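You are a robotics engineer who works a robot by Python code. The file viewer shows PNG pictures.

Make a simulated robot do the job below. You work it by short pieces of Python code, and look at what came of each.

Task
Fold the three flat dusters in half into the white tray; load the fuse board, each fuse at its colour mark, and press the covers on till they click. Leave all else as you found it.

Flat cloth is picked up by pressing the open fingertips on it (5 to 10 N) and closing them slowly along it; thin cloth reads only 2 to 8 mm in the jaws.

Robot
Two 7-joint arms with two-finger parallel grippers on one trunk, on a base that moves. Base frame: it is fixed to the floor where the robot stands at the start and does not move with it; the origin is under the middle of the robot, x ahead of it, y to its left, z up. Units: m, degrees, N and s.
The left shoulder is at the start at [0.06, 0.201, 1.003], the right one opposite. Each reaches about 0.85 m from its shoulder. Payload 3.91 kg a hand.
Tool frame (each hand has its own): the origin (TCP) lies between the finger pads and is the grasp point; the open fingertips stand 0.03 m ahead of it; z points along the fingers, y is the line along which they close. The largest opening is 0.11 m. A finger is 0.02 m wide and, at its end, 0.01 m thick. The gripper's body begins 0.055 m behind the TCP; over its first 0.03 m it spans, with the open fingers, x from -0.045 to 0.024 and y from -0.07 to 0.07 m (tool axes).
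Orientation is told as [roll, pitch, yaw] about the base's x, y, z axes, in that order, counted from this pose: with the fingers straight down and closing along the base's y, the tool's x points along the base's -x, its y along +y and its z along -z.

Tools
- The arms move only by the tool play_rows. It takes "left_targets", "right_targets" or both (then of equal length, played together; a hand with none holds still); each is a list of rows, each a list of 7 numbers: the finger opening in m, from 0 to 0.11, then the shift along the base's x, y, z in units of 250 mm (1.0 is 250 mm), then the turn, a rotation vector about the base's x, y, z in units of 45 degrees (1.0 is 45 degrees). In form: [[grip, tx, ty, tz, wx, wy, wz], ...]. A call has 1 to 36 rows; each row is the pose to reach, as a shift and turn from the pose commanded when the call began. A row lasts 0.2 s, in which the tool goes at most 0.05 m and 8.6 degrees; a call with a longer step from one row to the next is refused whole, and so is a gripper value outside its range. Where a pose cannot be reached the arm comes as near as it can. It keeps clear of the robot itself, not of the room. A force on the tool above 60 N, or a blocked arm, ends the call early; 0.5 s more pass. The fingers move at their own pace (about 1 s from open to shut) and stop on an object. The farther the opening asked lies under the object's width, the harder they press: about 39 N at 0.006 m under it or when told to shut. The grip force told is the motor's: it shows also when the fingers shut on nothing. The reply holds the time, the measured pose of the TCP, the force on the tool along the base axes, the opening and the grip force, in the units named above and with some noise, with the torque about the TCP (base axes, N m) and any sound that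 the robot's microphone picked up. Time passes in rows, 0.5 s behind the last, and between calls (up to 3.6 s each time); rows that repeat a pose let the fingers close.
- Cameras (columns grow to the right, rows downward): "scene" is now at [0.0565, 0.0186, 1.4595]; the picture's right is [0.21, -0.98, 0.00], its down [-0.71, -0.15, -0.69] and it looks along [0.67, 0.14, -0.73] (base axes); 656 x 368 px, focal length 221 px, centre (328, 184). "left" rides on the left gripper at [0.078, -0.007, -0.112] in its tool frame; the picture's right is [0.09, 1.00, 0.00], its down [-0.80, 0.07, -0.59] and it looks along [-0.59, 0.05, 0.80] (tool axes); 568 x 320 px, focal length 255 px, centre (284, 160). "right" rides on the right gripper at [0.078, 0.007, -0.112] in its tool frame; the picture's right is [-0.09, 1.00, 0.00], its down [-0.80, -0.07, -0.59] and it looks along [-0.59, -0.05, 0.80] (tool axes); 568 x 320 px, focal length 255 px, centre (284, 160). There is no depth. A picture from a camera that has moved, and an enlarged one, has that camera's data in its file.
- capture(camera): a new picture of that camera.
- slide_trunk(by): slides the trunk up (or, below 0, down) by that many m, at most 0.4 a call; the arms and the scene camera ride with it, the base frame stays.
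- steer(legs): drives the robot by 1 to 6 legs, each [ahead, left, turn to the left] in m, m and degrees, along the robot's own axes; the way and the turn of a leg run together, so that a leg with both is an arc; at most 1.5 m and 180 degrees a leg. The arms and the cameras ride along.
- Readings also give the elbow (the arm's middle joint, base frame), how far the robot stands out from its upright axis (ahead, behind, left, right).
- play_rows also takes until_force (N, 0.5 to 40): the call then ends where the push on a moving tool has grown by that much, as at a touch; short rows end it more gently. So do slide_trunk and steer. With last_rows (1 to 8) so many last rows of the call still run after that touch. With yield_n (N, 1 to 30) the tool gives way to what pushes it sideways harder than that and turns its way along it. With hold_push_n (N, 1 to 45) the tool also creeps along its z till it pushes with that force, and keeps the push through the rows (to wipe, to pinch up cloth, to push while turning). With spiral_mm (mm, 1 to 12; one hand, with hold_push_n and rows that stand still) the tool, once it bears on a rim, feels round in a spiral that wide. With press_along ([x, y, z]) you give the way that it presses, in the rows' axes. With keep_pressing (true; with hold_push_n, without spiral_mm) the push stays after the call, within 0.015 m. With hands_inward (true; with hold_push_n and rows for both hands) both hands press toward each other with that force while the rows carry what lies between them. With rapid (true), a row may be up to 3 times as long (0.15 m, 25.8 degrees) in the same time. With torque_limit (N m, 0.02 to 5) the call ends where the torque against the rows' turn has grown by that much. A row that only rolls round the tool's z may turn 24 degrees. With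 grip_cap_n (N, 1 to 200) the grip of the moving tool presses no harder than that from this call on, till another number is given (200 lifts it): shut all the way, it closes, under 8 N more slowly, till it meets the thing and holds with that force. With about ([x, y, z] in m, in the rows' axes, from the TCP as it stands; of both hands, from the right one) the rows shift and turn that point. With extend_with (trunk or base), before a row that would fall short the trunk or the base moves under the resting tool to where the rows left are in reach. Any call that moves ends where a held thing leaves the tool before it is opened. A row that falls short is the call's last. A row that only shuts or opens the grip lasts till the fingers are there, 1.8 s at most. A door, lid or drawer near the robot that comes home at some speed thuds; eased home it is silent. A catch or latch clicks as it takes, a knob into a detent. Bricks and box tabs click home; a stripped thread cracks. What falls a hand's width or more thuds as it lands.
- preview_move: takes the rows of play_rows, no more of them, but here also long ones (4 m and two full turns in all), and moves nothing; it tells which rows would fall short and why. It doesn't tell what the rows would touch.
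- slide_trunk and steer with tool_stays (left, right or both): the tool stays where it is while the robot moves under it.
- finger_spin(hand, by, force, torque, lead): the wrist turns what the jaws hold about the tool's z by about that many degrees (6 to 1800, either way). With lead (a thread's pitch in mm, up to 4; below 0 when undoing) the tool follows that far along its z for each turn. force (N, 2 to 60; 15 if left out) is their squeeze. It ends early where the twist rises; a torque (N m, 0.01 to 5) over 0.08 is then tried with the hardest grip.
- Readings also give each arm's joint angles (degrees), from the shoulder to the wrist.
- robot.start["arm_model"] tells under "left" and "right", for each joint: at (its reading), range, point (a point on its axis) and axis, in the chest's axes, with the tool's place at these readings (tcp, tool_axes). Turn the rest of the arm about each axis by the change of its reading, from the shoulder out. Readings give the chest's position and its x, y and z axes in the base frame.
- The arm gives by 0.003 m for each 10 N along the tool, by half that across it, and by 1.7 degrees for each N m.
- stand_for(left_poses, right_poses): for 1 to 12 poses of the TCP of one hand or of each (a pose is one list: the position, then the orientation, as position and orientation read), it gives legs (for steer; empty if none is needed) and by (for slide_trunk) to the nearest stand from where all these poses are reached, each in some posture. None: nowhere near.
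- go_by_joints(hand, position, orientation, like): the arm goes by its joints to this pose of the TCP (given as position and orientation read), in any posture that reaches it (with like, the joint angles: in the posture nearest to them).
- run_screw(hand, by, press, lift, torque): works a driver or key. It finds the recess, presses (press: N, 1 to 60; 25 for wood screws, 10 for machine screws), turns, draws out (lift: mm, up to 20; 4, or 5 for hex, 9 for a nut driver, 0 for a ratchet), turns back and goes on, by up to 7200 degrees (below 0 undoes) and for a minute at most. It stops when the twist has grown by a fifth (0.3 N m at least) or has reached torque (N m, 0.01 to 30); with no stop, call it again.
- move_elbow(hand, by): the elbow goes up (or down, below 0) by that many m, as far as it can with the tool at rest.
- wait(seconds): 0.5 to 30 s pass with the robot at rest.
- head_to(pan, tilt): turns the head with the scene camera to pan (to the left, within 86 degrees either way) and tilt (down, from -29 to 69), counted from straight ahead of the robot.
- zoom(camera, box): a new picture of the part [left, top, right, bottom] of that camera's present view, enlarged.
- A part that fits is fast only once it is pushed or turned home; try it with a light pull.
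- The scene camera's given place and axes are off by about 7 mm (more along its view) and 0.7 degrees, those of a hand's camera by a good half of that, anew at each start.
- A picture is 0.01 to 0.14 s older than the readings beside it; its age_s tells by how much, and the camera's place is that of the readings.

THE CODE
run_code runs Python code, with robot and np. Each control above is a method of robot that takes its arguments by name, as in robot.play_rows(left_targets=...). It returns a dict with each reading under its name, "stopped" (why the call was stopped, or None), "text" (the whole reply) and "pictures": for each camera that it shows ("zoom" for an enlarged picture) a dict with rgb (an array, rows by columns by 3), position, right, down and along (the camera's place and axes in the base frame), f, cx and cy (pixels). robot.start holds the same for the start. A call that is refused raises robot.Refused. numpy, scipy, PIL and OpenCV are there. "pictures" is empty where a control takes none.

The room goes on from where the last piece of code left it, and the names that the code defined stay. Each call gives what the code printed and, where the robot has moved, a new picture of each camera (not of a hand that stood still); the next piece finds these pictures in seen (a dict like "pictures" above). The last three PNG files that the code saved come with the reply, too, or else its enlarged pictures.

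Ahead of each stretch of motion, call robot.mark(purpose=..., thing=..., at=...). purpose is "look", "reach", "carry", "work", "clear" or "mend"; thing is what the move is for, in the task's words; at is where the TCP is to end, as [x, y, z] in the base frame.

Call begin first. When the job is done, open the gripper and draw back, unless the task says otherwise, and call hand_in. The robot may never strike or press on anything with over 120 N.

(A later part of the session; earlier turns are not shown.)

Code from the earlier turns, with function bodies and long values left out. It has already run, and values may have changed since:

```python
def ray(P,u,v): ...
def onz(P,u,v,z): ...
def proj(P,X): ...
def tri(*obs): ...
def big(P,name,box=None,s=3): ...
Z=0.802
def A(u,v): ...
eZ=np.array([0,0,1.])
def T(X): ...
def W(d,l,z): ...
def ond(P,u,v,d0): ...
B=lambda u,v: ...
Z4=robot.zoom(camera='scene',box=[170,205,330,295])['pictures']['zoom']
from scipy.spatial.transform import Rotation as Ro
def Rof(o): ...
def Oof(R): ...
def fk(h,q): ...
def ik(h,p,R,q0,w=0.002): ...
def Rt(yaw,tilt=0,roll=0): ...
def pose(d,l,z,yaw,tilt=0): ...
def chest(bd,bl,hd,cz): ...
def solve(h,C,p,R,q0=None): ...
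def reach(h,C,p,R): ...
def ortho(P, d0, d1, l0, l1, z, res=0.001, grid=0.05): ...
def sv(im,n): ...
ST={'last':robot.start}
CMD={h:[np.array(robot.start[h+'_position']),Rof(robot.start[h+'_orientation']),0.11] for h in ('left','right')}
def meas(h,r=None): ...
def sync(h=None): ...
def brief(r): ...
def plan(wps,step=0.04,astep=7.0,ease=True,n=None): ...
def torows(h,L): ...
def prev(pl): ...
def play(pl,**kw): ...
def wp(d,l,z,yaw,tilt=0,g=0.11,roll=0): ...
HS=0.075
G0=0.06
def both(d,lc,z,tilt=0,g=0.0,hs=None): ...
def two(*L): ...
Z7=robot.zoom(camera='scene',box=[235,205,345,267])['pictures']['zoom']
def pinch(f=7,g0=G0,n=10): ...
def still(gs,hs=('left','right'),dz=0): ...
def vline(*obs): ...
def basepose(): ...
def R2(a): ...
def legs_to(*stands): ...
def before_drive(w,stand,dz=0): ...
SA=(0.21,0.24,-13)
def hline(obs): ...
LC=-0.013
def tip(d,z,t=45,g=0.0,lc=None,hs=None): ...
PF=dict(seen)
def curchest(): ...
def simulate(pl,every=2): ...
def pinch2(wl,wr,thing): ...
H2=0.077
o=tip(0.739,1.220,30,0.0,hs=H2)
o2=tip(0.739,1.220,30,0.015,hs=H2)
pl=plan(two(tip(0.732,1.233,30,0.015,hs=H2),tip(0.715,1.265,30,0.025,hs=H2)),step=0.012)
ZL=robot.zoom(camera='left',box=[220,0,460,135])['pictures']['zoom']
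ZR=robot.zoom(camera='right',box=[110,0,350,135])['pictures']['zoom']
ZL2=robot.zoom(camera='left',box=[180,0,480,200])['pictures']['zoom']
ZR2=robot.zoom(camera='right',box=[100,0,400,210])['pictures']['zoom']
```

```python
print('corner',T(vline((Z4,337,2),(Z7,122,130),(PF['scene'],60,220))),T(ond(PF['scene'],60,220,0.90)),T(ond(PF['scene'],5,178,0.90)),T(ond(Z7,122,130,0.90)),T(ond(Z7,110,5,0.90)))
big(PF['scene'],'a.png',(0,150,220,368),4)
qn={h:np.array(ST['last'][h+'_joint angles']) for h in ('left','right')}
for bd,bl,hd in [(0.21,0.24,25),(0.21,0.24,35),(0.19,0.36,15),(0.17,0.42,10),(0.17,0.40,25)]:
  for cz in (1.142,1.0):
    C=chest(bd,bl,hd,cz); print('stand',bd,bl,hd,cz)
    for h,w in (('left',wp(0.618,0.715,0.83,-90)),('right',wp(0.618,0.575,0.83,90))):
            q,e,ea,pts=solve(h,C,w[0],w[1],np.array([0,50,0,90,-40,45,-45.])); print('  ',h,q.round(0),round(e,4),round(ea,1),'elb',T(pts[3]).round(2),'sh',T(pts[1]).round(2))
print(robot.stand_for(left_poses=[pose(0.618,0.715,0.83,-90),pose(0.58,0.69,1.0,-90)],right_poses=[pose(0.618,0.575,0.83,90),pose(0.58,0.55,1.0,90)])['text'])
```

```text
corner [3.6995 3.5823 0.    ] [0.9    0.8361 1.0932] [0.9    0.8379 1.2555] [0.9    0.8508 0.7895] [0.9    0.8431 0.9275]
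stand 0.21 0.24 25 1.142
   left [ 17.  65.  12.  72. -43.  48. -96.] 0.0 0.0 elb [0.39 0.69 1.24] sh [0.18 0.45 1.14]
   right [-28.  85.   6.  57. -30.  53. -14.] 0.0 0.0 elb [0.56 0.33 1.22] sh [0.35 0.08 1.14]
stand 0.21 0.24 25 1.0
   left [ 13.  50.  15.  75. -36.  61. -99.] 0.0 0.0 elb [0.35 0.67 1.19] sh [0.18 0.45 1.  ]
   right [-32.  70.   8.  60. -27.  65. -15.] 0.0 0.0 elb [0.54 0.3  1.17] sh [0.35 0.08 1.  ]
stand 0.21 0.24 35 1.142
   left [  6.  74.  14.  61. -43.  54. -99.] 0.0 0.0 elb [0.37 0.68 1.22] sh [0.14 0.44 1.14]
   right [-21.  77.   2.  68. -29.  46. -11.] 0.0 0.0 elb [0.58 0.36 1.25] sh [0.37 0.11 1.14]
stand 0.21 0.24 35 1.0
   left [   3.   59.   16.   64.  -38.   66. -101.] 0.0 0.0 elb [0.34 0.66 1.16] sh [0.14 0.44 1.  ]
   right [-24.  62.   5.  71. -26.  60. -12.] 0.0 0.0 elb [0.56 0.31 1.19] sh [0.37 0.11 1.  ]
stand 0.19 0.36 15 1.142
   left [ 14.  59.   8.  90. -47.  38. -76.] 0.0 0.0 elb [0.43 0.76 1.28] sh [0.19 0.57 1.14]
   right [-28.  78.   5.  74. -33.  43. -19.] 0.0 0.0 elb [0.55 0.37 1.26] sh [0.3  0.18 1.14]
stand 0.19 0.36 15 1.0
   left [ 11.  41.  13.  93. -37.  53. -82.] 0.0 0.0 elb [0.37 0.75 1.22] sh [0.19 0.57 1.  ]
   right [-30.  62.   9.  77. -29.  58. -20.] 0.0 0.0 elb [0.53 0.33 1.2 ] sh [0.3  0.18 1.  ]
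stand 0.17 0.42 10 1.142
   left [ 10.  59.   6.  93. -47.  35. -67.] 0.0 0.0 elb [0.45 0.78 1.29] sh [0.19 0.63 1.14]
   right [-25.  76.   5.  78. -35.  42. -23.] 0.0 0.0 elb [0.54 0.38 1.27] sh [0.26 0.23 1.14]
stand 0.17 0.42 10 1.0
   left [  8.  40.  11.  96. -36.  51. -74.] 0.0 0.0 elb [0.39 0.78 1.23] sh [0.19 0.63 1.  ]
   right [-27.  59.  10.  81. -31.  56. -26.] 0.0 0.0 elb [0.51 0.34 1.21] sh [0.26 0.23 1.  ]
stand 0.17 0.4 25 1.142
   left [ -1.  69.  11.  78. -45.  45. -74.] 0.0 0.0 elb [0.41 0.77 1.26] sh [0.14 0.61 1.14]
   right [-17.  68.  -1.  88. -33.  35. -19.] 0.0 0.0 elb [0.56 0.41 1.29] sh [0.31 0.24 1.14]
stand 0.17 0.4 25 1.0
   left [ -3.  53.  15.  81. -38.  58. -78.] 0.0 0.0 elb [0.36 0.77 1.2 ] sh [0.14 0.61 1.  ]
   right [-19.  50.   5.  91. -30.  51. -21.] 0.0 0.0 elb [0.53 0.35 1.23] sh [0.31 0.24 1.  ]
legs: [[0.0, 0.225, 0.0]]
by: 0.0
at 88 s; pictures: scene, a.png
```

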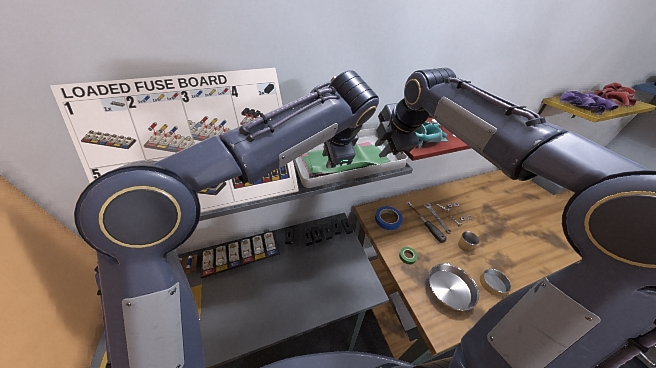

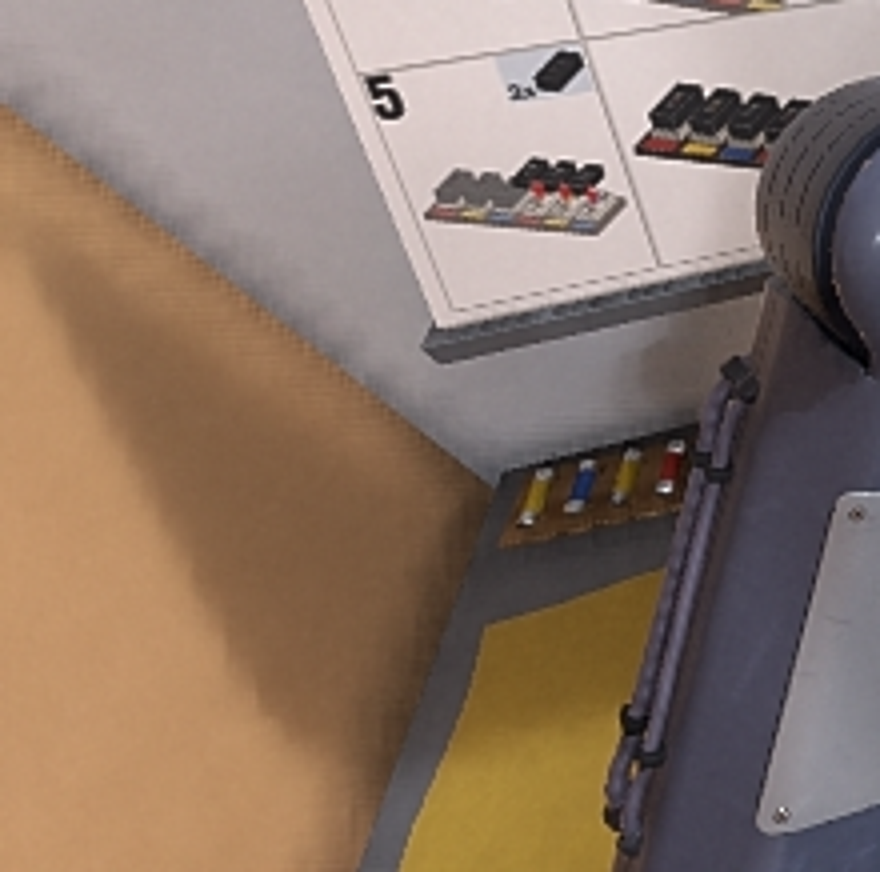

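```python
def pair(d,lc,z,psi=0,tilt=0,g=0.0,hs=HS):
    Rz=Ro.from_euler('z',psi,degrees=True).as_matrix(); c=W(d,lc,z)
    return tuple((c+Rz@(w[0]-c),Rz@w[1],g) for w in both(d,lc,z,tilt,g,hs))
H3=0.07
robot.mark(purpose='reach',thing='yellow duster',at=list(W(0.618,0.645,0.832)))
pl=plan(two(pair(0.65,-0.01,1.305,0,29,0.035),pair(0.575,0.02,1.26,0,24,0.05),pair(0.56,0.13,1.09,0,12,G0),pair(0.58,0.27,0.99,0,3,G0,H3)),step=0.04)
rr=prev(pl)
assert 'every row' in rr['text']
r=play(pl); assert not r['stopped']
SB=(0.21,0.245,25)
r=robot.steer(legs=legs_to(SB)); brief(r); sync()
c=T((CMD['left'][0]+CMD['right'][0])/2); print(c)
pl=plan(two(pair(0.535,0.57,0.945,20,2,G0,H3),pair(0.60,0.635,0.89,3,0,G0,H3),pair(0.618,0.645,0.85,0,0,G0,H3)),step=0.035)
rr=prev(pl); simulate(pl,3)
for p,R,g in pl['left']: print(T(p+R@np.array([0.102,0,-0.112])),end=' ')
```

```text
15 rows: every row is in reach
t 92.5 stopped None base [0.2304, 0.2194, -18.2] chestz 1.1416
  left T [0.5806 0.3399 0.9901] ori [3.2, 0.1, -95.4] F [-0.1, 0.2, -0.1] M [-0.03, -0.02, 0.0] w 0.0593 0.0 q [3.5, 21.3, 13.6, 130.3, -45.2, 38.2, -30.3] elb [0.4566 0.5059 1.435 ]
  right T [0.5797 0.1999 0.99  ] ori [-3.0, -0.2, 84.6] F [-0.3, -0.3, 0.2] M [0.03, -0.04, 0.0] w 0.0593 0.1 q [-30.0, 45.4, 12.4, 106.6, -36.9, 45.6, -33.6] elb [0.4317 0.0126 1.406 ]
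  >> left joints allow a turn about the tool's z of: [160.0, -300.0] | right joints allow a turn about the tool's z of: [290.0, -160.0]
t 94.5 stopped None base [0.2322, 0.2256, 19.8] chestz 1.1416
  left T [0.4385 0.5543 0.9901] ori [3.2, 0.0, -57.3] F [-0.3, 0.2, -0.1] M [-0.03, -0.05, 0.0] w 0.0593 0.2 q [3.5, 21.3, 13.6, 130.4, -45.1, 38.1, -30.3] elb [0.2384 0.6074 1.435 ]
  right T [0.5245 0.4437 0.9901] ori [-3.0, -0.1, 122.8] F [0.2, -0.1, 0.3] M [0.02, 0.03, 0.0] w 0.0593 0.1 q [-30.1, 45.4, 12.4, 106.5, -36.9, 45.7, -33.6] elb [0.5235 0.2048 1.406 ]
[0.4815 0.499  0.9901]
10 rows: every row is in reach
left 0 [0.45  0.569 0.983] [  6.  24.  13. 127. -46.  38. -36.] 0.0 elb [0.25 0.62 1.43] wr [0.44 0.56 1.19]
left 3 [0.509 0.634 0.946] [ 15.  37.  15. 110. -47.  41. -60.] 0.0 elb [0.29 0.66 1.38] wr [0.5  0.63 1.15]
left 6 [0.578 0.693 0.907] [ 19.  51.  18.  88. -47.  50. -82.] 0.0 elb [0.34 0.7  1.31] wr [0.58 0.69 1.11]
left 9 [0.618 0.715 0.85 ] [ 19.  64.  18.  73. -49.  52. -92.] 0.0 elb [0.37 0.7  1.25] wr [0.62 0.72 1.05]
right 0 [0.53  0.454 0.983] [-30.  48.  11. 104. -36.  46. -32.] 0.0 elb [0.53 0.22 1.4 ] wr [0.52 0.45 1.19]
right 3 [0.558 0.503 0.946] [-32.  59.   8.  90. -33.  47. -23.] 0.0 elb [0.53 0.27 1.36] wr [0.55 0.5  1.15]
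right 6 [0.593 0.554 0.907] [-31.  71.   6.  72. -29.  52. -17.] 0.0 elb [0.55 0.31 1.3 ] wr [0.59 0.55 1.11]
right 9 [0.618 0.575 0.85 ] [-29.  82.   5.  60. -28.  53. -15.] 0.0 elb [0.55 0.34 1.24] wr [0.62 0.58 1.05]
[0.3863 0.6486 1.0952] [0.413  0.6769 1.0835] [0.4408 0.7034 1.0711] [0.4697 0.728  1.0582] [0.5002 0.7515 1.0456] [0.5326 0.7744 1.033 ] [0.5642 0.7939 1.0187] [0.5922 0.8073 1.0008] [0.6112 0.8151 0.9743] [0.618 0.817 0.962]
at 95 s; pictures: scene, right, left
```

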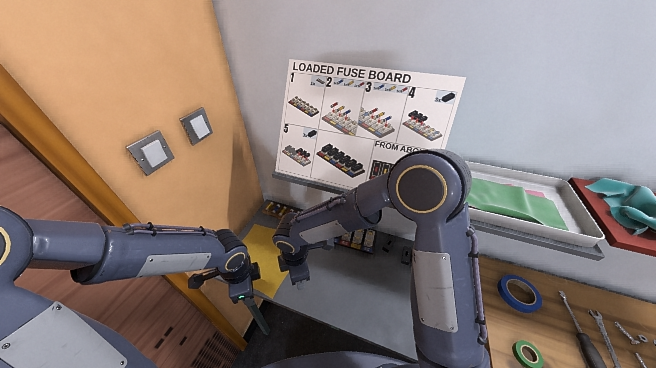

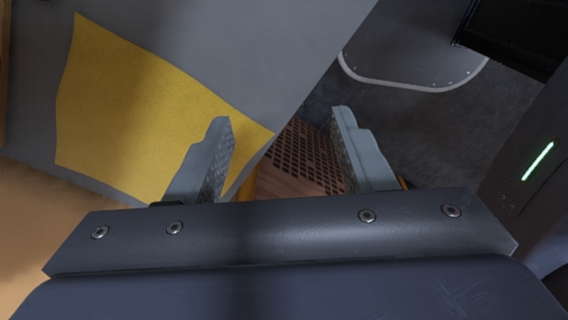

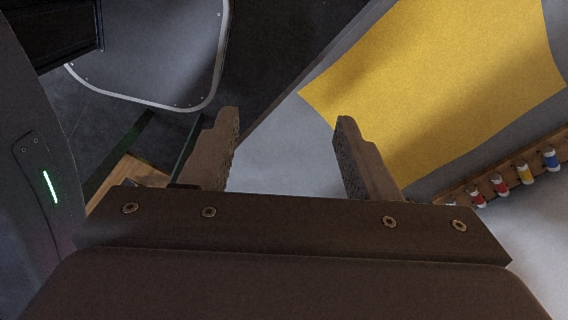

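```python
PK=dict(seen)
print([T(onz(PK['right'],u,v,Z)) for u,v in [(74,12),(275,134),(55,163)]],[T(onz(PK['left'],u,v,Z)) for u,v in [(298,93),(566,85)]])
r=play(pl)
PL_=robot.capture(camera='left')['pictures']['left'];PR_=robot.capture(camera='right')['pictures']['right']
sv(np.hstack([ortho(PL_,0.45,0.9,0.5,0.85,Z,0.0007),ortho(PR_,0.45,0.9,0.5,0.85,Z,0.0007)]),'a.png')
```

```text
[array([0.7447, 0.5345, 0.802 ]), array([0.4892, 0.5404, 0.802 ]), array([0.7473, 0.7838, 0.802 ])] [array([0.4884, 0.543 , 0.802 ]), array([0.74  , 0.7815, 0.802 ])]
t 97.1 stopped None base [0.2322, 0.2256, 19.8] chestz 1.1416
  left T [0.6182 0.7147 0.8494] ori [0.1, 0.2, -95.2] F [-0.2, -0.1, 0.1] M [0.0, -0.03, 0.01] w 0.0593 0.0 q [18.5, 62.9, 17.5, 74.6, -48.5, 50.5, -92.0] elb [0.3743 0.7022 1.254 ]
  right T [0.6177 0.5745 0.8491] ori [0.0, 0.0, 84.8] F [0.3, 0.0, 0.1] M [0.01, 0.04, 0.0] w 0.0593 0.0 q [-29.5, 81.0, 4.0, 61.0, -27.4, 51.8, -14.6] elb [0.5538 0.3341 1.248 ]
  >> left joints allow a turn about the tool's z of: [90.0, -320.0] | right joints allow a turn about the tool's z of: [220.0, -170.0]
at 97 s; pictures: scene, right, left, a.png
```

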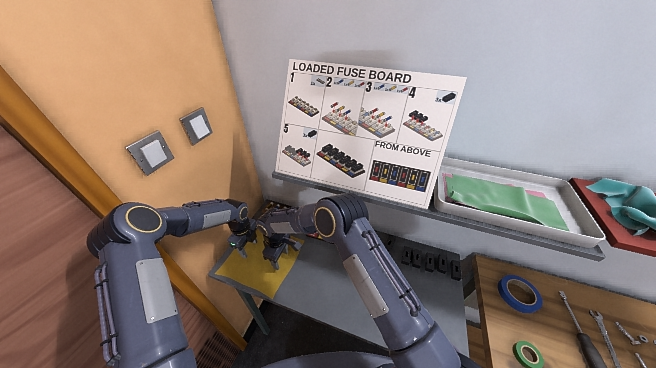

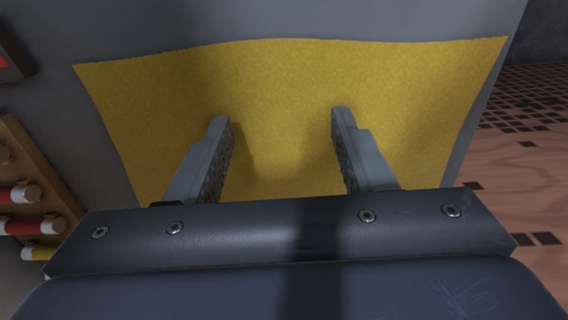

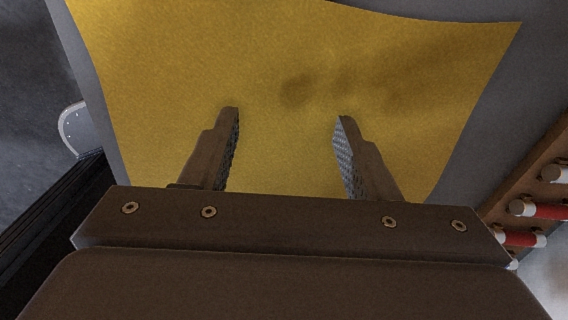

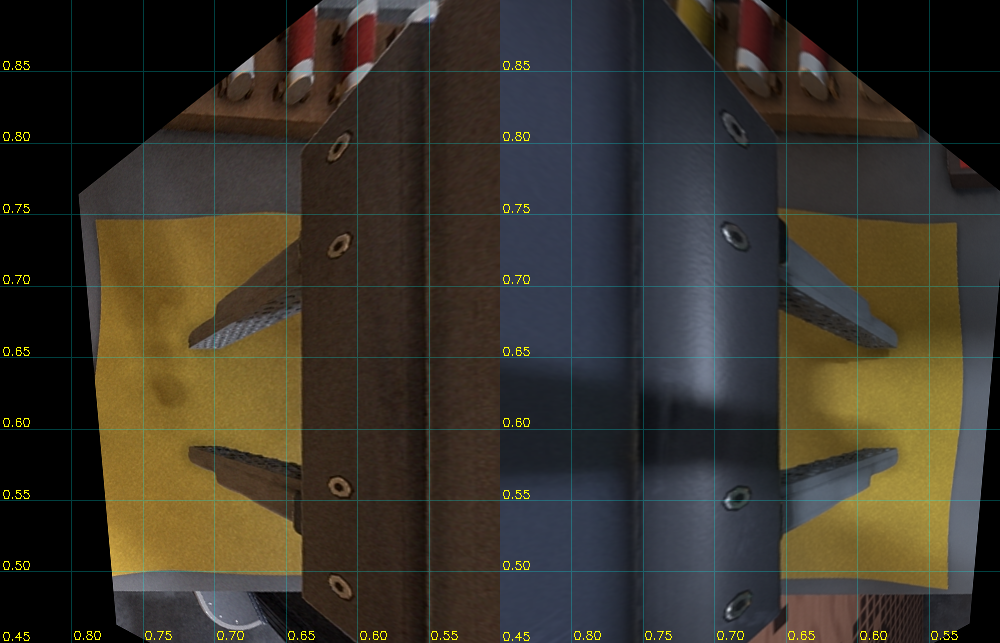

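```python
WY={'left':wp(0.622,0.715,0.8292,-90,0,G0),'right':wp(0.618,0.575,0.8287,90,0,G0)}
r=play(plan({h:[w] for h,w in WY.items()},step=0.006))
robot.mark(purpose='work',thing='yellow duster',at=list(WY['left'][0]))
pl={}
for h in ('left','right'):
    f=r[h+'_force'][2]; assert 1.5<f<12,(h,f)
    dz=(6.0-f)/2200
    p=CMD[h][0]-[0,0,dz]; pl[h]=[(p,CMD[h][1],G0),(p,CMD[h][1],0),(p,CMD[h][1],0)]
PRESS={h:pl[h][0][0] for h in pl}
r=play(pl,grip_cap_n=7.5)
PL_=robot.capture(camera='left')['pictures']['left'];PR_=robot.capture(camera='right')['pictures']['right']
sv(np.hstack([ortho(PL_,0.45,0.8,0.5,0.85,Z,0.0007),ortho(PR_,0.45,0.8,0.5,0.85,Z,0.0007)]),'a.png')
```

```text
t 98.4 stopped None base [0.2322, 0.2256, 19.8] chestz 1.1419
  left T [0.6218 0.7148 0.8319] ori [0.0, 0.2, -95.2] F [-3.1, -1.0, 6.8] M [-0.06, 0.08, 0.01] w 0.0593 0.8 q [18.4, 65.7, 16.8, 72.3, -48.9, 49.8, -92.2] elb [0.3824 0.7019 1.239 ]
  right T [0.6179 0.5747 0.8314] ori [0.0, -0.1, 84.8] F [-0.3, -1.2, 6.4] M [0.01, 0.11, 0.02] w 0.0593 0.0 q [-29.0, 83.4, 3.7, 59.5, -27.6, 50.7, -14.9] elb [0.5543 0.3391 1.234 ]
  >> left joints allow a turn about the tool's z of: [90.0, -320.0] | right joints allow a turn about the tool's z of: [220.0, -170.0]
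t 104.0 stopped None base [0.2323, 0.2256, 19.8] chestz 1.1416
  left T [0.6225 0.7154 0.8319] ori [0.0, 0.1, -95.2] F [-1.6, -0.2, 6.4] M [-0.01, 0.03, -0.02] w 0.0023 9.2 q [18.5, 65.7, 17.0, 72.1, -48.7, 49.9, -92.5] elb [0.3814 0.7018 1.239 ]
  right T [0.6193 0.5759 0.8315] ori [-0.3, -0.4, 84.7] F [2.6, 0.3, 5.6] M [0.01, -0.04, 0.03] w 0.0023 37.1 q [-29.1, 83.3, 3.6, 59.5, -27.7, 50.4, -14.7] elb [0.5543 0.3391 1.235 ]
  >> left joints allow a turn about the tool's z of: [90.0, -320.0] | right joints allow a turn about the tool's z of: [220.0, -170.0]
at 104 s; pictures: scene, right, left, a.png
```

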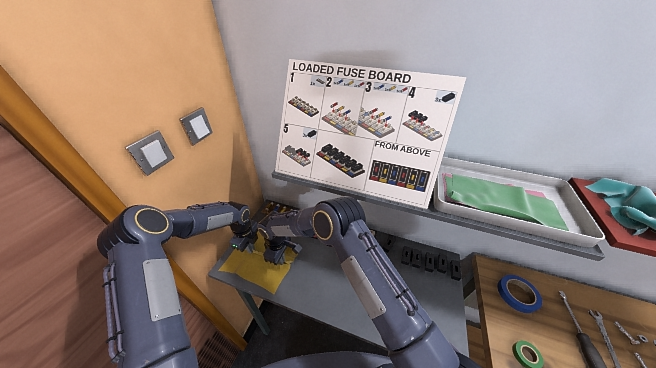

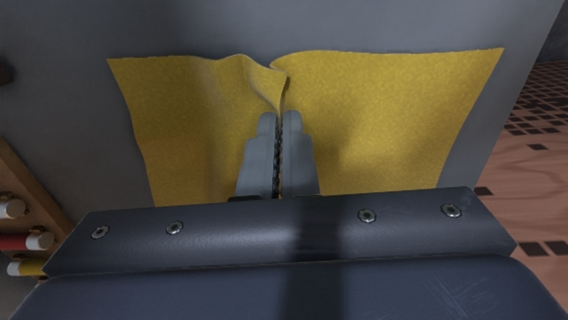

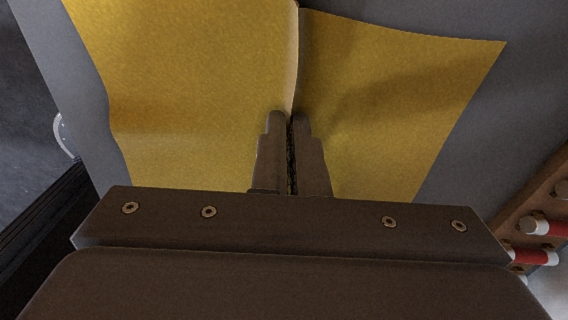

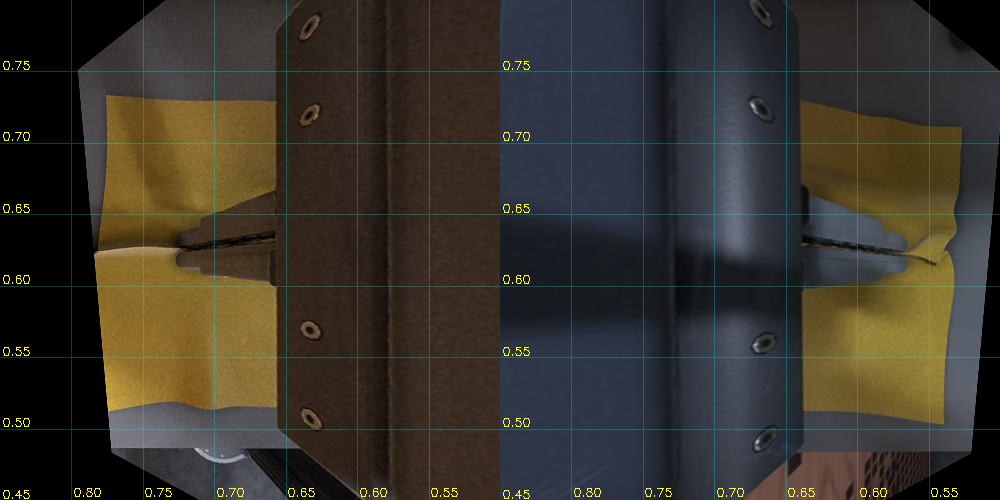

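```python
robot.mark(purpose='carry',thing='yellow duster',at=list(W(0.735,-0.013,1.25)))
r=play(still([0,0],dz=0.004),grip_cap_n=200)
assert min(r['left_gripper_force'],r['right_gripper_force'])>25 and min(r['left_gripper_width'],r['right_gripper_width'])>0.001
pl=plan(two(pair(0.617,0.643,0.875,0,0,0,H3),pair(0.60,0.63,0.94,3,0,0,H3),pair(0.55,0.58,0.985,18,3,0,H3),pair(0.485,0.50,1.01,38,8,0,H3)),step=0.025)
print([round(np.linalg.norm(a[0]-b[0]),4) for a,b in zip(pl['left'],pl['right'])])
rr=prev(pl)
assert 'every row' in rr['text']
r=play(pl); assert not r['stopped']
ZL=robot.zoom(camera='left',box=[170,0,410,135])['pictures']['zoom']
ZR=robot.zoom(camera='right',box=[170,0,410,135])['pictures']['zoom']
ZS=robot.zoom(camera='scene',box=[200,250,340,329])['pictures']['zoom']
```

```text
t 104.9 stopped None base [0.2322, 0.2256, 19.8] chestz 1.1415
  left T [0.6225 0.7153 0.833 ] ori [0.1, 0.0, -95.2] F [-0.2, -0.4, 0.1] M [-0.05, -0.04, 0.0] w 0.0023 9.4 q [18.5, 65.4, 17.0, 72.5, -48.6, 49.9, -92.5] elb [0.3814 0.7018 1.24  ]
  right T [0.6178 0.5747 0.8327] ori [-0.1, -0.1, 84.7] F [0.3, 0.7, 0.2] M [0.02, 0.02, 0.0] w 0.0023 36.9 q [-29.2, 83.0, 3.6, 60.1, -27.6, 50.5, -14.6] elb [0.5544 0.3381 1.237 ]
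  >> left joints allow a turn about the tool's z of: [90.0, -320.0] | right joints allow a turn about the tool's z of: [220.0, -170.0]
Traceback (most recent call last):
  File "code56", line 4, in <module>
    assert min(r['left_gripper_force'],r['right_gripper_force'])>25 and min(r['left_gripper_width'],r['right_gripper_width'])>0.001
           ^^^^^^^^^^^^^^^^^^^^^^^^^^^^^^^^^^^^^^^^^^^^^^^^^^^^^^^^^^^^^^^^^^^^^^^^^^^^^^^^^^^^^^^^^^^^^^^^^^^^^^^^^^^^^^^^^^^^^^^^
AssertionError
at 105 s; pictures: scene
```

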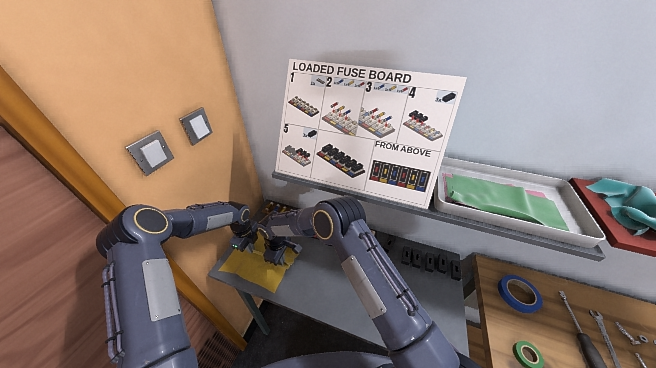

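```python
pl=plan(two(pair(0.617,0.643,0.875,0,0,0,H3),pair(0.60,0.63,0.94,3,0,0,H3),pair(0.55,0.58,0.985,18,3,0,H3),pair(0.485,0.50,1.01,38,8,0,H3)),step=0.025)
print([float(round(np.linalg.norm(a[0]-b[0]),4)) for a,b in zip(pl['left'],pl['right'])])
rr=prev(pl)
assert 'every row' in rr['text']
r=play(pl,grip_cap_n=200); assert not r['stopped']
ZL=robot.zoom(camera='left',box=[170,0,410,135])['pictures']['zoom']
ZR=robot.zoom(camera='right',box=[170,0,410,135])['pictures']['zoom']
ZS=robot.zoom(camera='scene',box=[200,250,340,329])['pictures']['zoom']
```

```text
[0.14, 0.14, 0.14, 0.14, 0.14, 0.1398, 0.1396, 0.1397, 0.14, 0.14, 0.14, 0.14, 0.1399, 0.14, 0.14]
15 rows: every row is in reach
t 108.4 stopped None base [0.2322, 0.2256, 19.8] chestz 1.1418
  left T [0.4425 0.5553 1.0104] ori [8.0, -0.2, -57.5] F [0.0, -0.1, 0.0] M [-0.04, -0.04, -0.02] w 0.0023 9.3 q [2.7, 16.8, 15.2, 131.9, -47.5, 38.0, -27.4] elb [0.2163 0.5973 1.444 ]
  right T [0.5281 0.4446 1.0102] ori [-7.8, 0.1, 122.7] F [0.0, -0.2, 0.1] M [0.07, 0.04, -0.02] w 0.002 37.0 q [-33.1, 41.6, 10.4, 108.5, -38.7, 44.0, -31.3] elb [0.5065 0.1932 1.422 ]
  >> left joints allow a turn about the tool's z of: [160.0, -300.0] | right joints allow a turn about the tool's z of: [290.0, -160.0]
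at 109 s; pictures: scene, right, left, 162_zoom.png, 163_zoom.png, 164_zoom.png
```

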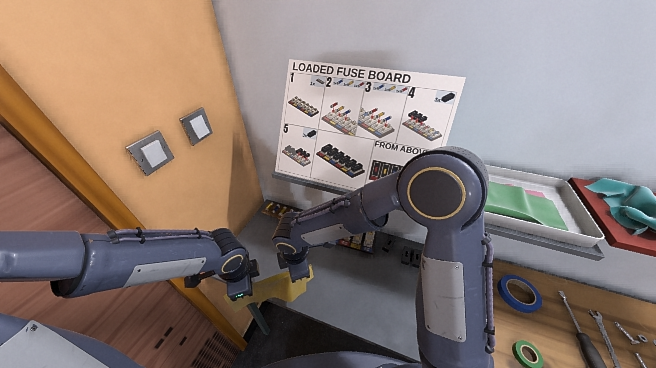

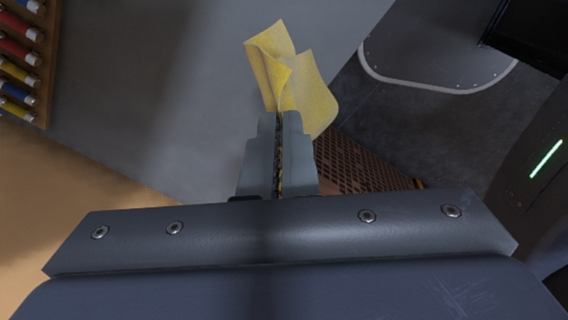

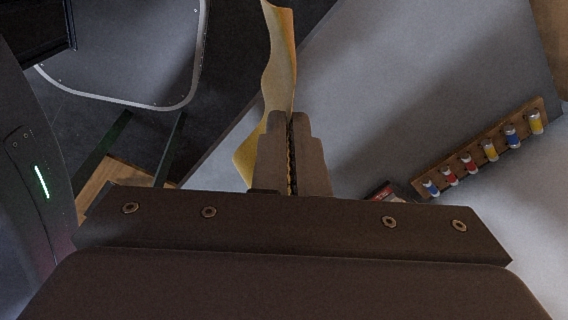

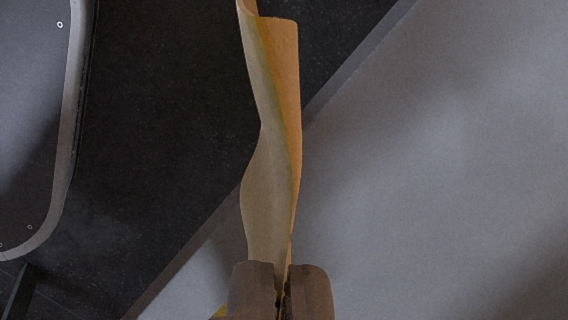

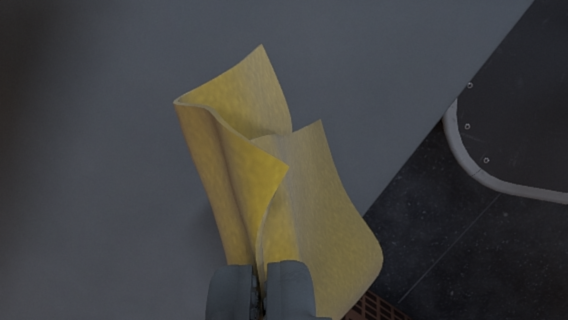

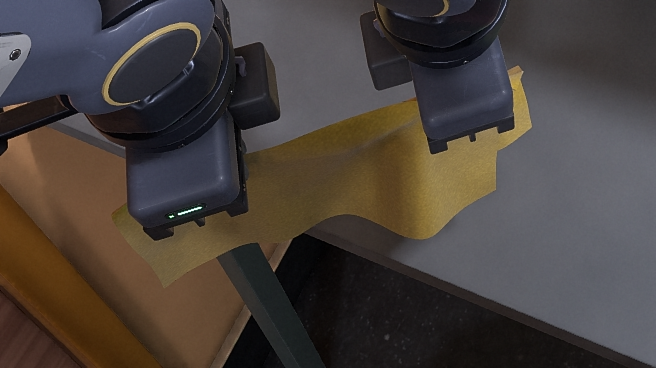

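```python
PM=dict(seen)
c=(CMD['left'][0]+CMD['right'][0])/2; ax=CMD['left'][0]-CMD['right'][0]; ax/=np.linalg.norm(ax); fw=np.cross(ax,eZ)
for n,P,a,b in [('Rnear',ZR,(321,120),(496,190)),('Rfar',ZR,(262,43),(532,127)),('flute',ZR,(383,255),(425,240)),('Rfold',ZR,(288,166),(518,66)),('Lfold',ZL,(290,19),(113,212))]:
    X,e=tri((P,*a),(ZS,*b)); print(n,np.array([(X-c)@fw,(X-c)@ax,X[2]-c[2]]),e)
X=onz(ZS,163,288,0.875); print('Lcorner',np.array([(X-c)@fw,(X-c)@ax,X[2]-c[2]]))
r=robot.steer(legs=legs_to(SA)); brief(r); sync()
```

```text
Rnear [ 0.0015 -0.0797 -0.1696] [array([-3.1,  4.6]), array([2.8, 1.5])]
Rfar [ 0.0193 -0.1148 -0.1307] [array([-5.4, 10.8]), array([5. , 2.1])]
flute [-0.0257 -0.0254 -0.1471] [array([-3.9,  4.2]), array([3. , 2.3])]
Rfold [-0.0012 -0.1076 -0.007 ] [array([-21.4,  26.7]), array([8.8, 5.9])]
Lfold [ 0.0002  0.1375 -0.0229] [array([-13.5, -14.8]), array([ 3.7, -6.3])]
Lcorner [-0.0056  0.1422 -0.135 ]
t 112.6 stopped None base [0.2259, 0.2143, -18.4] chestz 1.1418
  left T [0.5842 0.3381 1.0101] ori [7.9, 0.0, -95.4] F [-0.2, -0.2, -0.3] M [-0.07, -0.03, 0.0] w 0.0023 8.9 q [2.5, 17.0, 15.1, 131.9, -47.7, 38.3, -26.8] elb [0.4341 0.5109 1.444 ]
  right T [0.5838 0.198  1.0099] ori [-7.8, 0.1, 84.6] F [0.0, 0.4, 0.1] M [0.03, -0.01, 0.04] w 0.0023 36.9 q [-33.1, 41.6, 10.4, 108.5, -38.8, 43.9, -31.3] elb [0.4115 0.0137 1.421 ]
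at 113 s; pictures: scene, right, left
```

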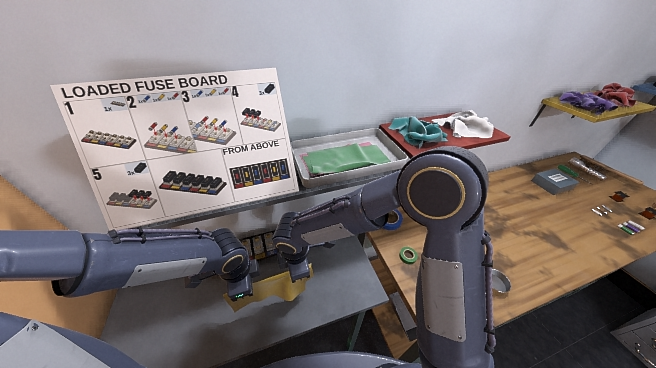

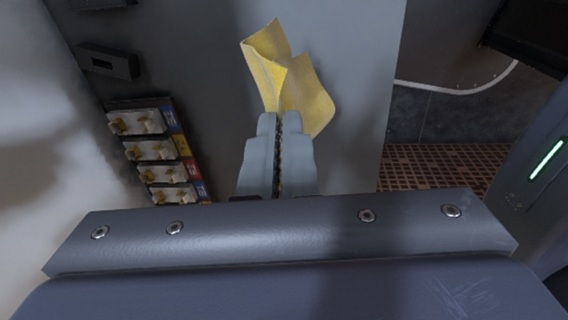

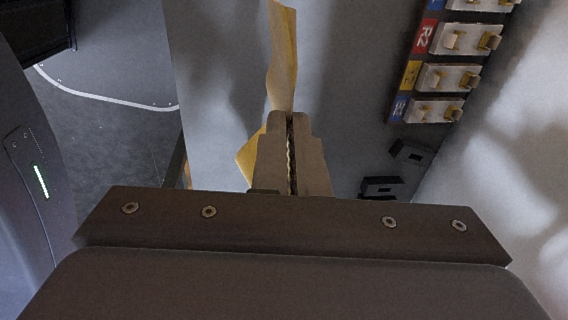

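```python
LY=-0.026; H4=0.073
def lean(ws,phi):
    wl,wr=ws; p,R,g=wr; t=p+0.025*R[:,2]; R2_=R@Ro.from_euler('y',phi,degrees=True).as_matrix()
    return wl,(t-0.025*R2_[:,2],R2_,g)
pl=plan(two(lean(both(0.565,0.12,1.125,20,hs=0.071),2),lean(both(0.56,0.0,1.30,35,hs=0.072),5),lean(tip(0.63,1.40,42,lc=LY,hs=H4),8),lean(tip(0.76,1.40,45,lc=LY,hs=H4),8),lean(tip(0.848,1.36,45,lc=LY,hs=H4),8)),step=0.035)
rr=prev(pl)
assert 'every row' in rr['text']
r=play(pl)
ZL=robot.zoom(camera='left',box=[120,0,400,158])['pictures']['zoom']
ZR=robot.zoom(camera='right',box=[170,0,450,158])['pictures']['zoom']
ZS=robot.zoom(camera='scene',box=[285,90,405,180])['pictures']['zoom']
```

```text
23 rows: every row is in reach
t 118.9 stopped None base [0.2259, 0.2143, -18.4] chestz 1.1416
  left T [0.8248 0.0441 1.3812] ori [44.8, -0.2, -95.7] F [-0.5, -4.0, -0.1] M [-0.12, -0.01, -0.11] w 0.0023 8.6 q [-41.3, 63.8, 21.1, 4.5, -69.1, 90.2, -52.8] elb [0.5034 0.2371 1.351 ]
  right T [ 0.8257 -0.0958  1.3826] ori [-45.2, 5.4, 79.4] F [-0.1, 3.6, 0.5] M [0.18, 0.05, 0.19] w 0.0023 36.8 q [-14.2, 33.4, 6.1, 42.4, -31.7, 64.9, -87.0] elb [ 0.3856 -0.065   1.423 ]
  >> left joints allow a turn about the tool's z of: [110.0, -150.0] | right joints allow a turn about the tool's z of: [270.0, -90.0]
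at 119 s; pictures: scene, right, left, 170_zoom.png, 171_zoom.png, 172_zoom.png
```

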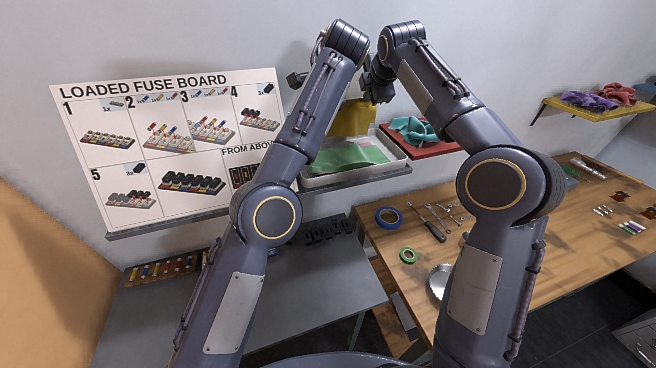

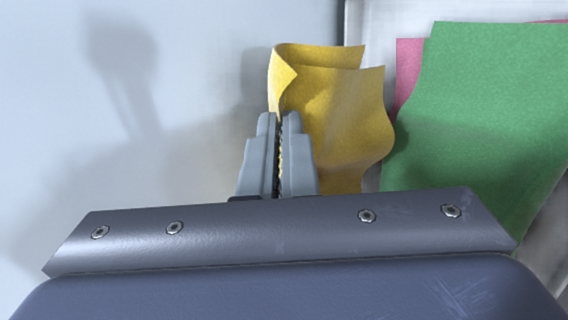

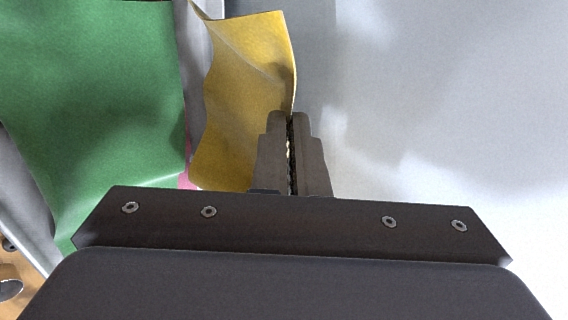

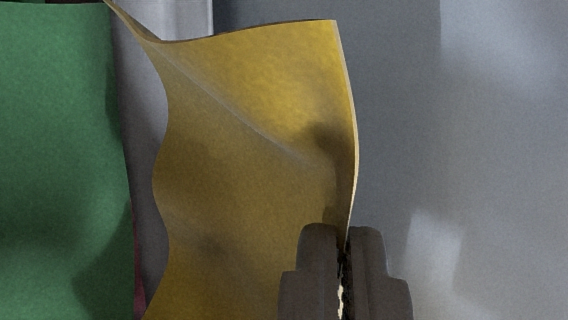

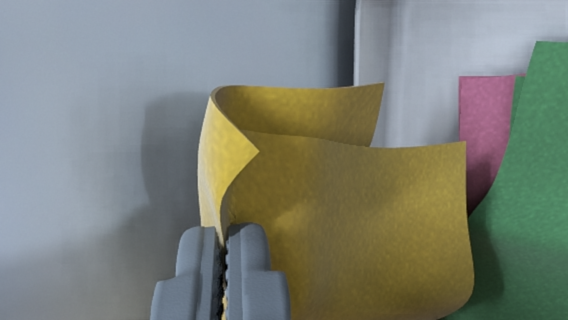

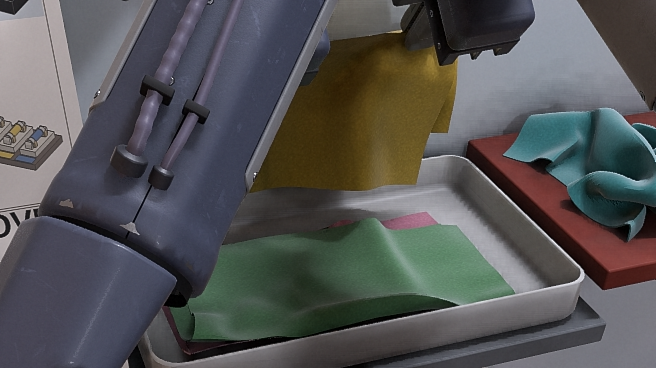

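```python
for n,P,a,b in [('Rnear',ZR,(467,141),(416,184)),('Rfar',ZR,(384,82),(447,133)),('Rbend',ZR,(212,95),(458,62)),('greenFR',ZR,(537,41),(456,224)),('pinkFR',ZR,(459,76),(427,211))]:
    X,e=tri((P,*a),(ZS,*b)); print(n,T(X),e)
for z in (1.22,1.24,1.26): print(z,T(onz(ZL,104,0,z)),T(onz(ZL,165,110,z)),T(onz(ZL,152,185,z)),T(onz(ZR,467,141,z)),T(onz(ZR,475,290,z)))
```

```text
Rnear [ 0.8376 -0.1083  1.2367] [array([-14.3,  11.8]), array([7.3, 4.8])]
Rfar [ 0.8566 -0.1373  1.2688] [array([-7.9,  7.2]), array([3.8, 2.8])]
Rbend [ 0.8839 -0.1451  1.3226] [array([ 15.5, -10.1]), array([-4.5, -7.1])]
greenFR [ 0.8274 -0.1435  1.2006] [array([-11.8,  11.4]), array([6.1, 2.7])]
pinkFR [ 0.8599 -0.1317  1.1966] [array([-7.3,  6.8]), array([4.1, 2.4])]
1.22 [0.8504 0.0958 1.22  ] [0.8721 0.051  1.22  ] [0.8606 0.0162 1.22  ] [ 0.8391 -0.1102  1.22  ] [ 0.8257 -0.0398  1.22  ]
1.24 [0.8412 0.0982 1.24  ] [0.8611 0.0572 1.24  ] [0.8505 0.0253 1.24  ] [ 0.8307 -0.1142  1.24  ] [ 0.8184 -0.0496  1.24  ]
1.26 [0.8321 0.1006 1.26  ] [0.8501 0.0634 1.26  ] [0.8405 0.0345 1.26  ] [ 0.8223 -0.1182  1.26  ] [ 0.8111 -0.0594  1.26  ]
at 119 s; pictures: none, as the robot has not moved
```

```python
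H5=0.072
pl=plan(two(lean(tip(0.853,1.334,45,lc=-0.026,hs=H5),8),lean(tip(0.83,1.305,45,lc=-0.012,hs=H5),8),lean(tip(0.803,1.277,44,lc=-0.006,hs=H5),8),lean(tip(0.775,1.252,42,lc=-0.005,hs=H5),7),lean(tip(0.752,1.234,38,lc=-0.005,hs=H5),6)),step=0.012)
rr=prev(pl)
assert 'every row' in rr['text']
r=play(pl)
ZL=robot.zoom(camera='left',box=[200,0,440,135])['pictures']['zoom'];ZR=robot.zoom(camera='right',box=[130,10,370,145])['pictures']['zoom']
```

```text
16 rows: every row is in reach
t 124.7 stopped None base [0.2259, 0.2143, -18.4] chestz 1.1421
  left T [0.7332 0.065  1.2584] ori [38.0, 0.1, -95.2] F [-0.3, -3.0, 0.2] M [-0.1, 0.01, -0.08] w 0.0023 9.2 q [-31.0, 41.3, 24.4, 68.5, -64.2, 77.5, -16.7] elb [0.4933 0.3576 1.42  ]
  right T [ 0.7332 -0.0751  1.2582] ori [-38.3, 4.5, 81.2] F [0.0, 2.5, 0.4] M [0.17, 0.01, 0.15] w 0.0023 37.4 q [-11.9, 17.0, 3.4, 85.0, -33.1, 46.9, -76.9] elb [ 0.2959 -0.0833  1.453 ]
  >> left joints allow a turn about the tool's z of: [150.0, -160.0] | right joints allow a turn about the tool's z of: [310.0, -100.0]
at 125 s; pictures: scene, right, left, 176_zoom.png, 177_zoom.png
```

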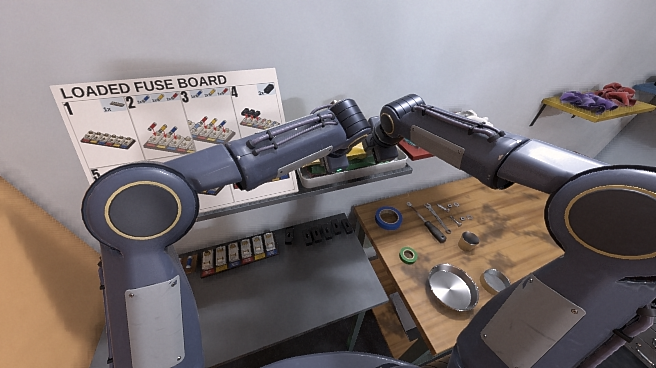

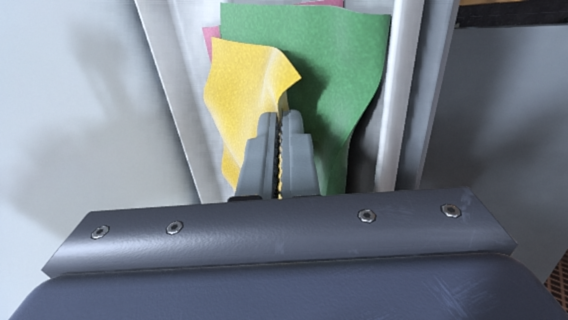

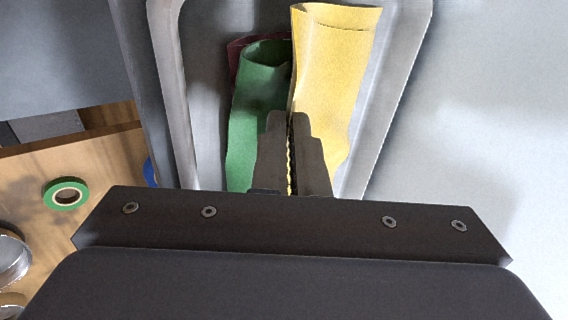

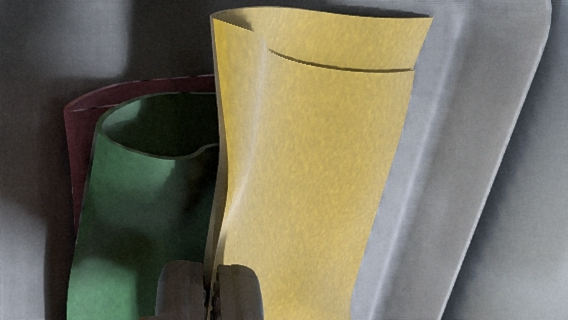

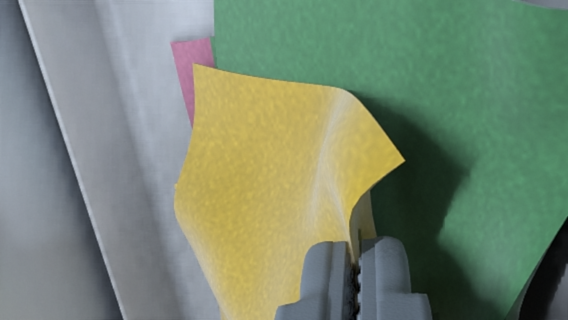

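```python
print([T(onz(ZL,u,v,1.21)) for u,v in [(433,17),(414,69)]],[T(onz(ZR,u,v,1.213)) for u,v in [(194,64),(176,185)]])
pl=plan(two(lean(tip(0.745,1.226,33,lc=-0.006,hs=0.071),4)),step=0.005,astep=2.5)
for h in pl: pl[h].append((pl[h][-1][0],pl[h][-1][1],0.015))
r=play(pl)
robot.mark(purpose='clear',thing='yellow duster',at=list(W(0.68,LC,1.31)))
pl=plan(two(lean(tip(0.737,1.240,32,0.015,lc=-0.006,hs=0.072),3),tip(0.70,1.285,30,0.03,lc=-0.008,hs=0.075)),step=0.014)
r=play(pl)
ZL2=robot.zoom(camera='left',box=[180,0,480,200])['pictures']['zoom']
ZR2=robot.zoom(camera='right',box=[100,0,400,210])['pictures']['zoom']
sv(np.hstack([ortho(ZL2,0.67,0.93,-0.2,0.18,1.212,0.0006),ortho(ZR2,0.67,0.93,-0.2,0.18,1.212,0.0006)]),'a.png')
sv(robot.zoom(camera='scene',box=[290,120,420,200])['pictures']['zoom']['rgb'],'b.png')
sv(np.hstack([ZL2['rgb'],ZR2['rgb']]),'c.png')
```

```text
[array([0.8621, 0.1287, 1.21  ]), array([0.8593, 0.1134, 1.21  ])] [array([ 0.836 , -0.1281,  1.213 ]), array([ 0.8632, -0.0859,  1.213 ])]
t 127.1 stopped None base [0.2259, 0.2143, -18.4] chestz 1.1421
  left T [0.7285 0.0654 1.2508] ori [33.1, 0.3, -95.4] F [-0.3, 0.4, -0.2] M [-0.04, -0.05, -0.03] w 0.0152 0.0 q [-29.9, 42.3, 25.6, 66.4, -60.3, 79.7, -19.3] elb [0.4995 0.3562 1.416 ]
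  right T [ 0.7289 -0.075   1.2508] ori [-33.2, 3.2, 82.4] F [-0.3, -0.9, 0.6] M [0.11, 0.0, 0.07] w 0.0152 0.1 q [-10.4, 18.6, 4.5, 82.0, -29.1, 52.5, -80.9] elb [ 0.3049 -0.0845  1.45  ]
  >> left joints allow a turn about the tool's z of: [150.0, -200.0] | right joints allow a turn about the tool's z of: [310.0, -100.0]
t 128.9 stopped None base [0.2259, 0.2143, -18.4] chestz 1.1421
  left T [0.6848 0.0668 1.3112] ori [30.2, 0.2, -95.3] F [-0.3, 0.3, -0.1] M [-0.05, -0.04, -0.02] w 0.0289 0.1 q [-34.7, 39.3, 27.2, 60.3, -56.0, 90.1, -22.2] elb [0.4773 0.3572 1.43  ]
  right T [ 0.6854 -0.083   1.311 ] ori [-30.2, -0.2, 84.9] F [-0.4, -0.8, 0.2] M [0.09, -0.04, 0.06] w 0.0293 0.2 q [-8.5, 12.6, 7.0, 76.5, -21.5, 65.9, -88.8] elb [ 0.2702 -0.0886  1.456 ]
  >> left joints allow a turn about the tool's z of: [150.0, -200.0] | right joints allow a turn about the tool's z of: [270.0, -90.0]
at 129 s; pictures: scene, right, left, a.png, b.png, c.png
```

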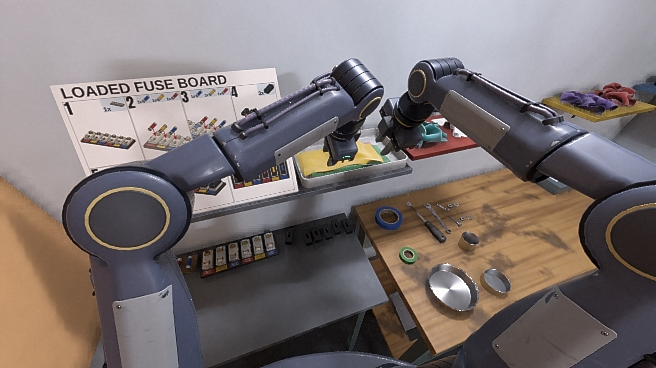

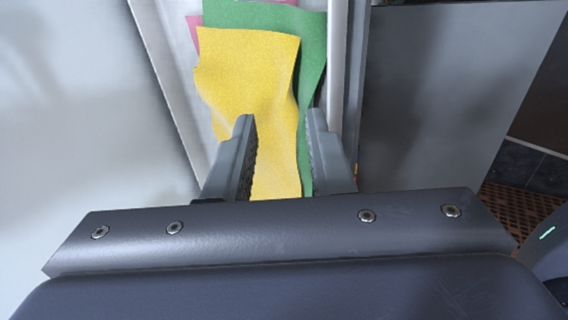

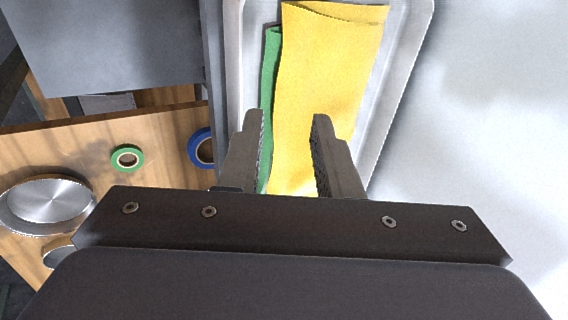

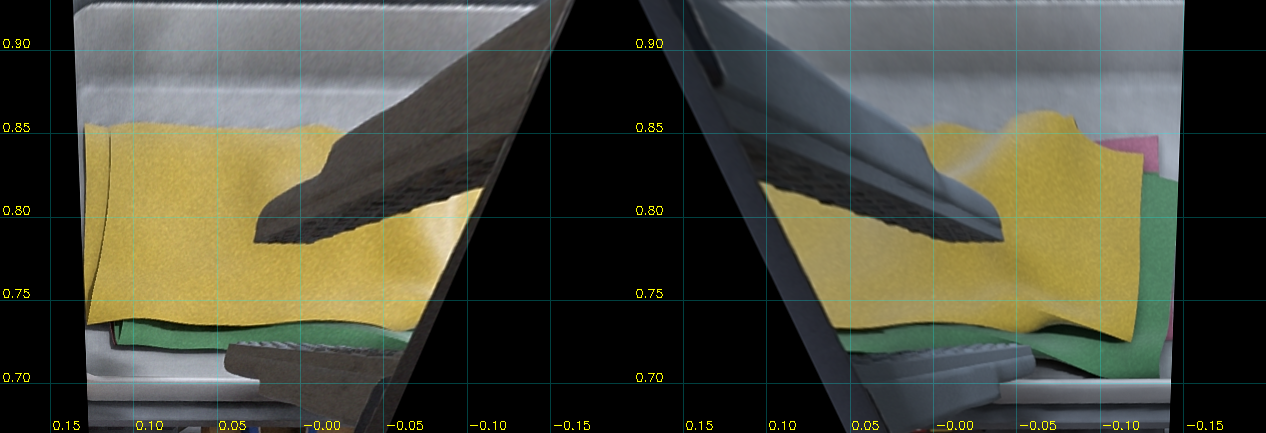

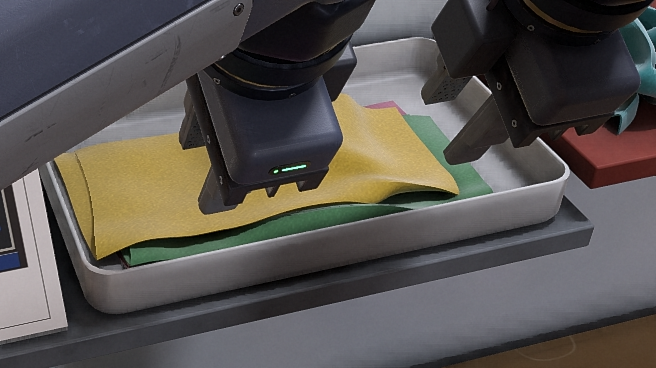

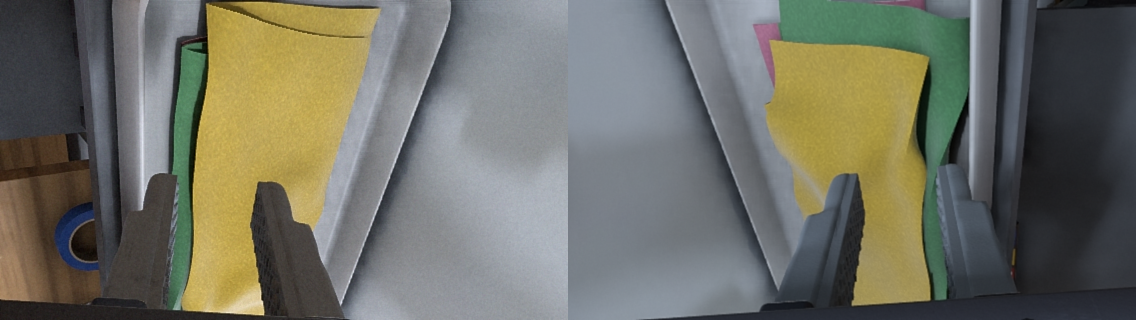

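```python
PN=dict(seen)
ZRa=robot.zoom(camera='right',box=[165,15,325,145])['pictures']['zoom']
ZLa=robot.zoom(camera='left',box=[250,90,400,200])['pictures']['zoom']
ZSa=robot.zoom(camera='scene',box=[345,130,400,175])['pictures']['zoom']
big(ZRa,'a.png',None,2);big(ZLa,'b.png',None,2);big(ZSa,'c.png',None,2)
```

```text
at 129 s; pictures: a.png, b.png, c.png
```

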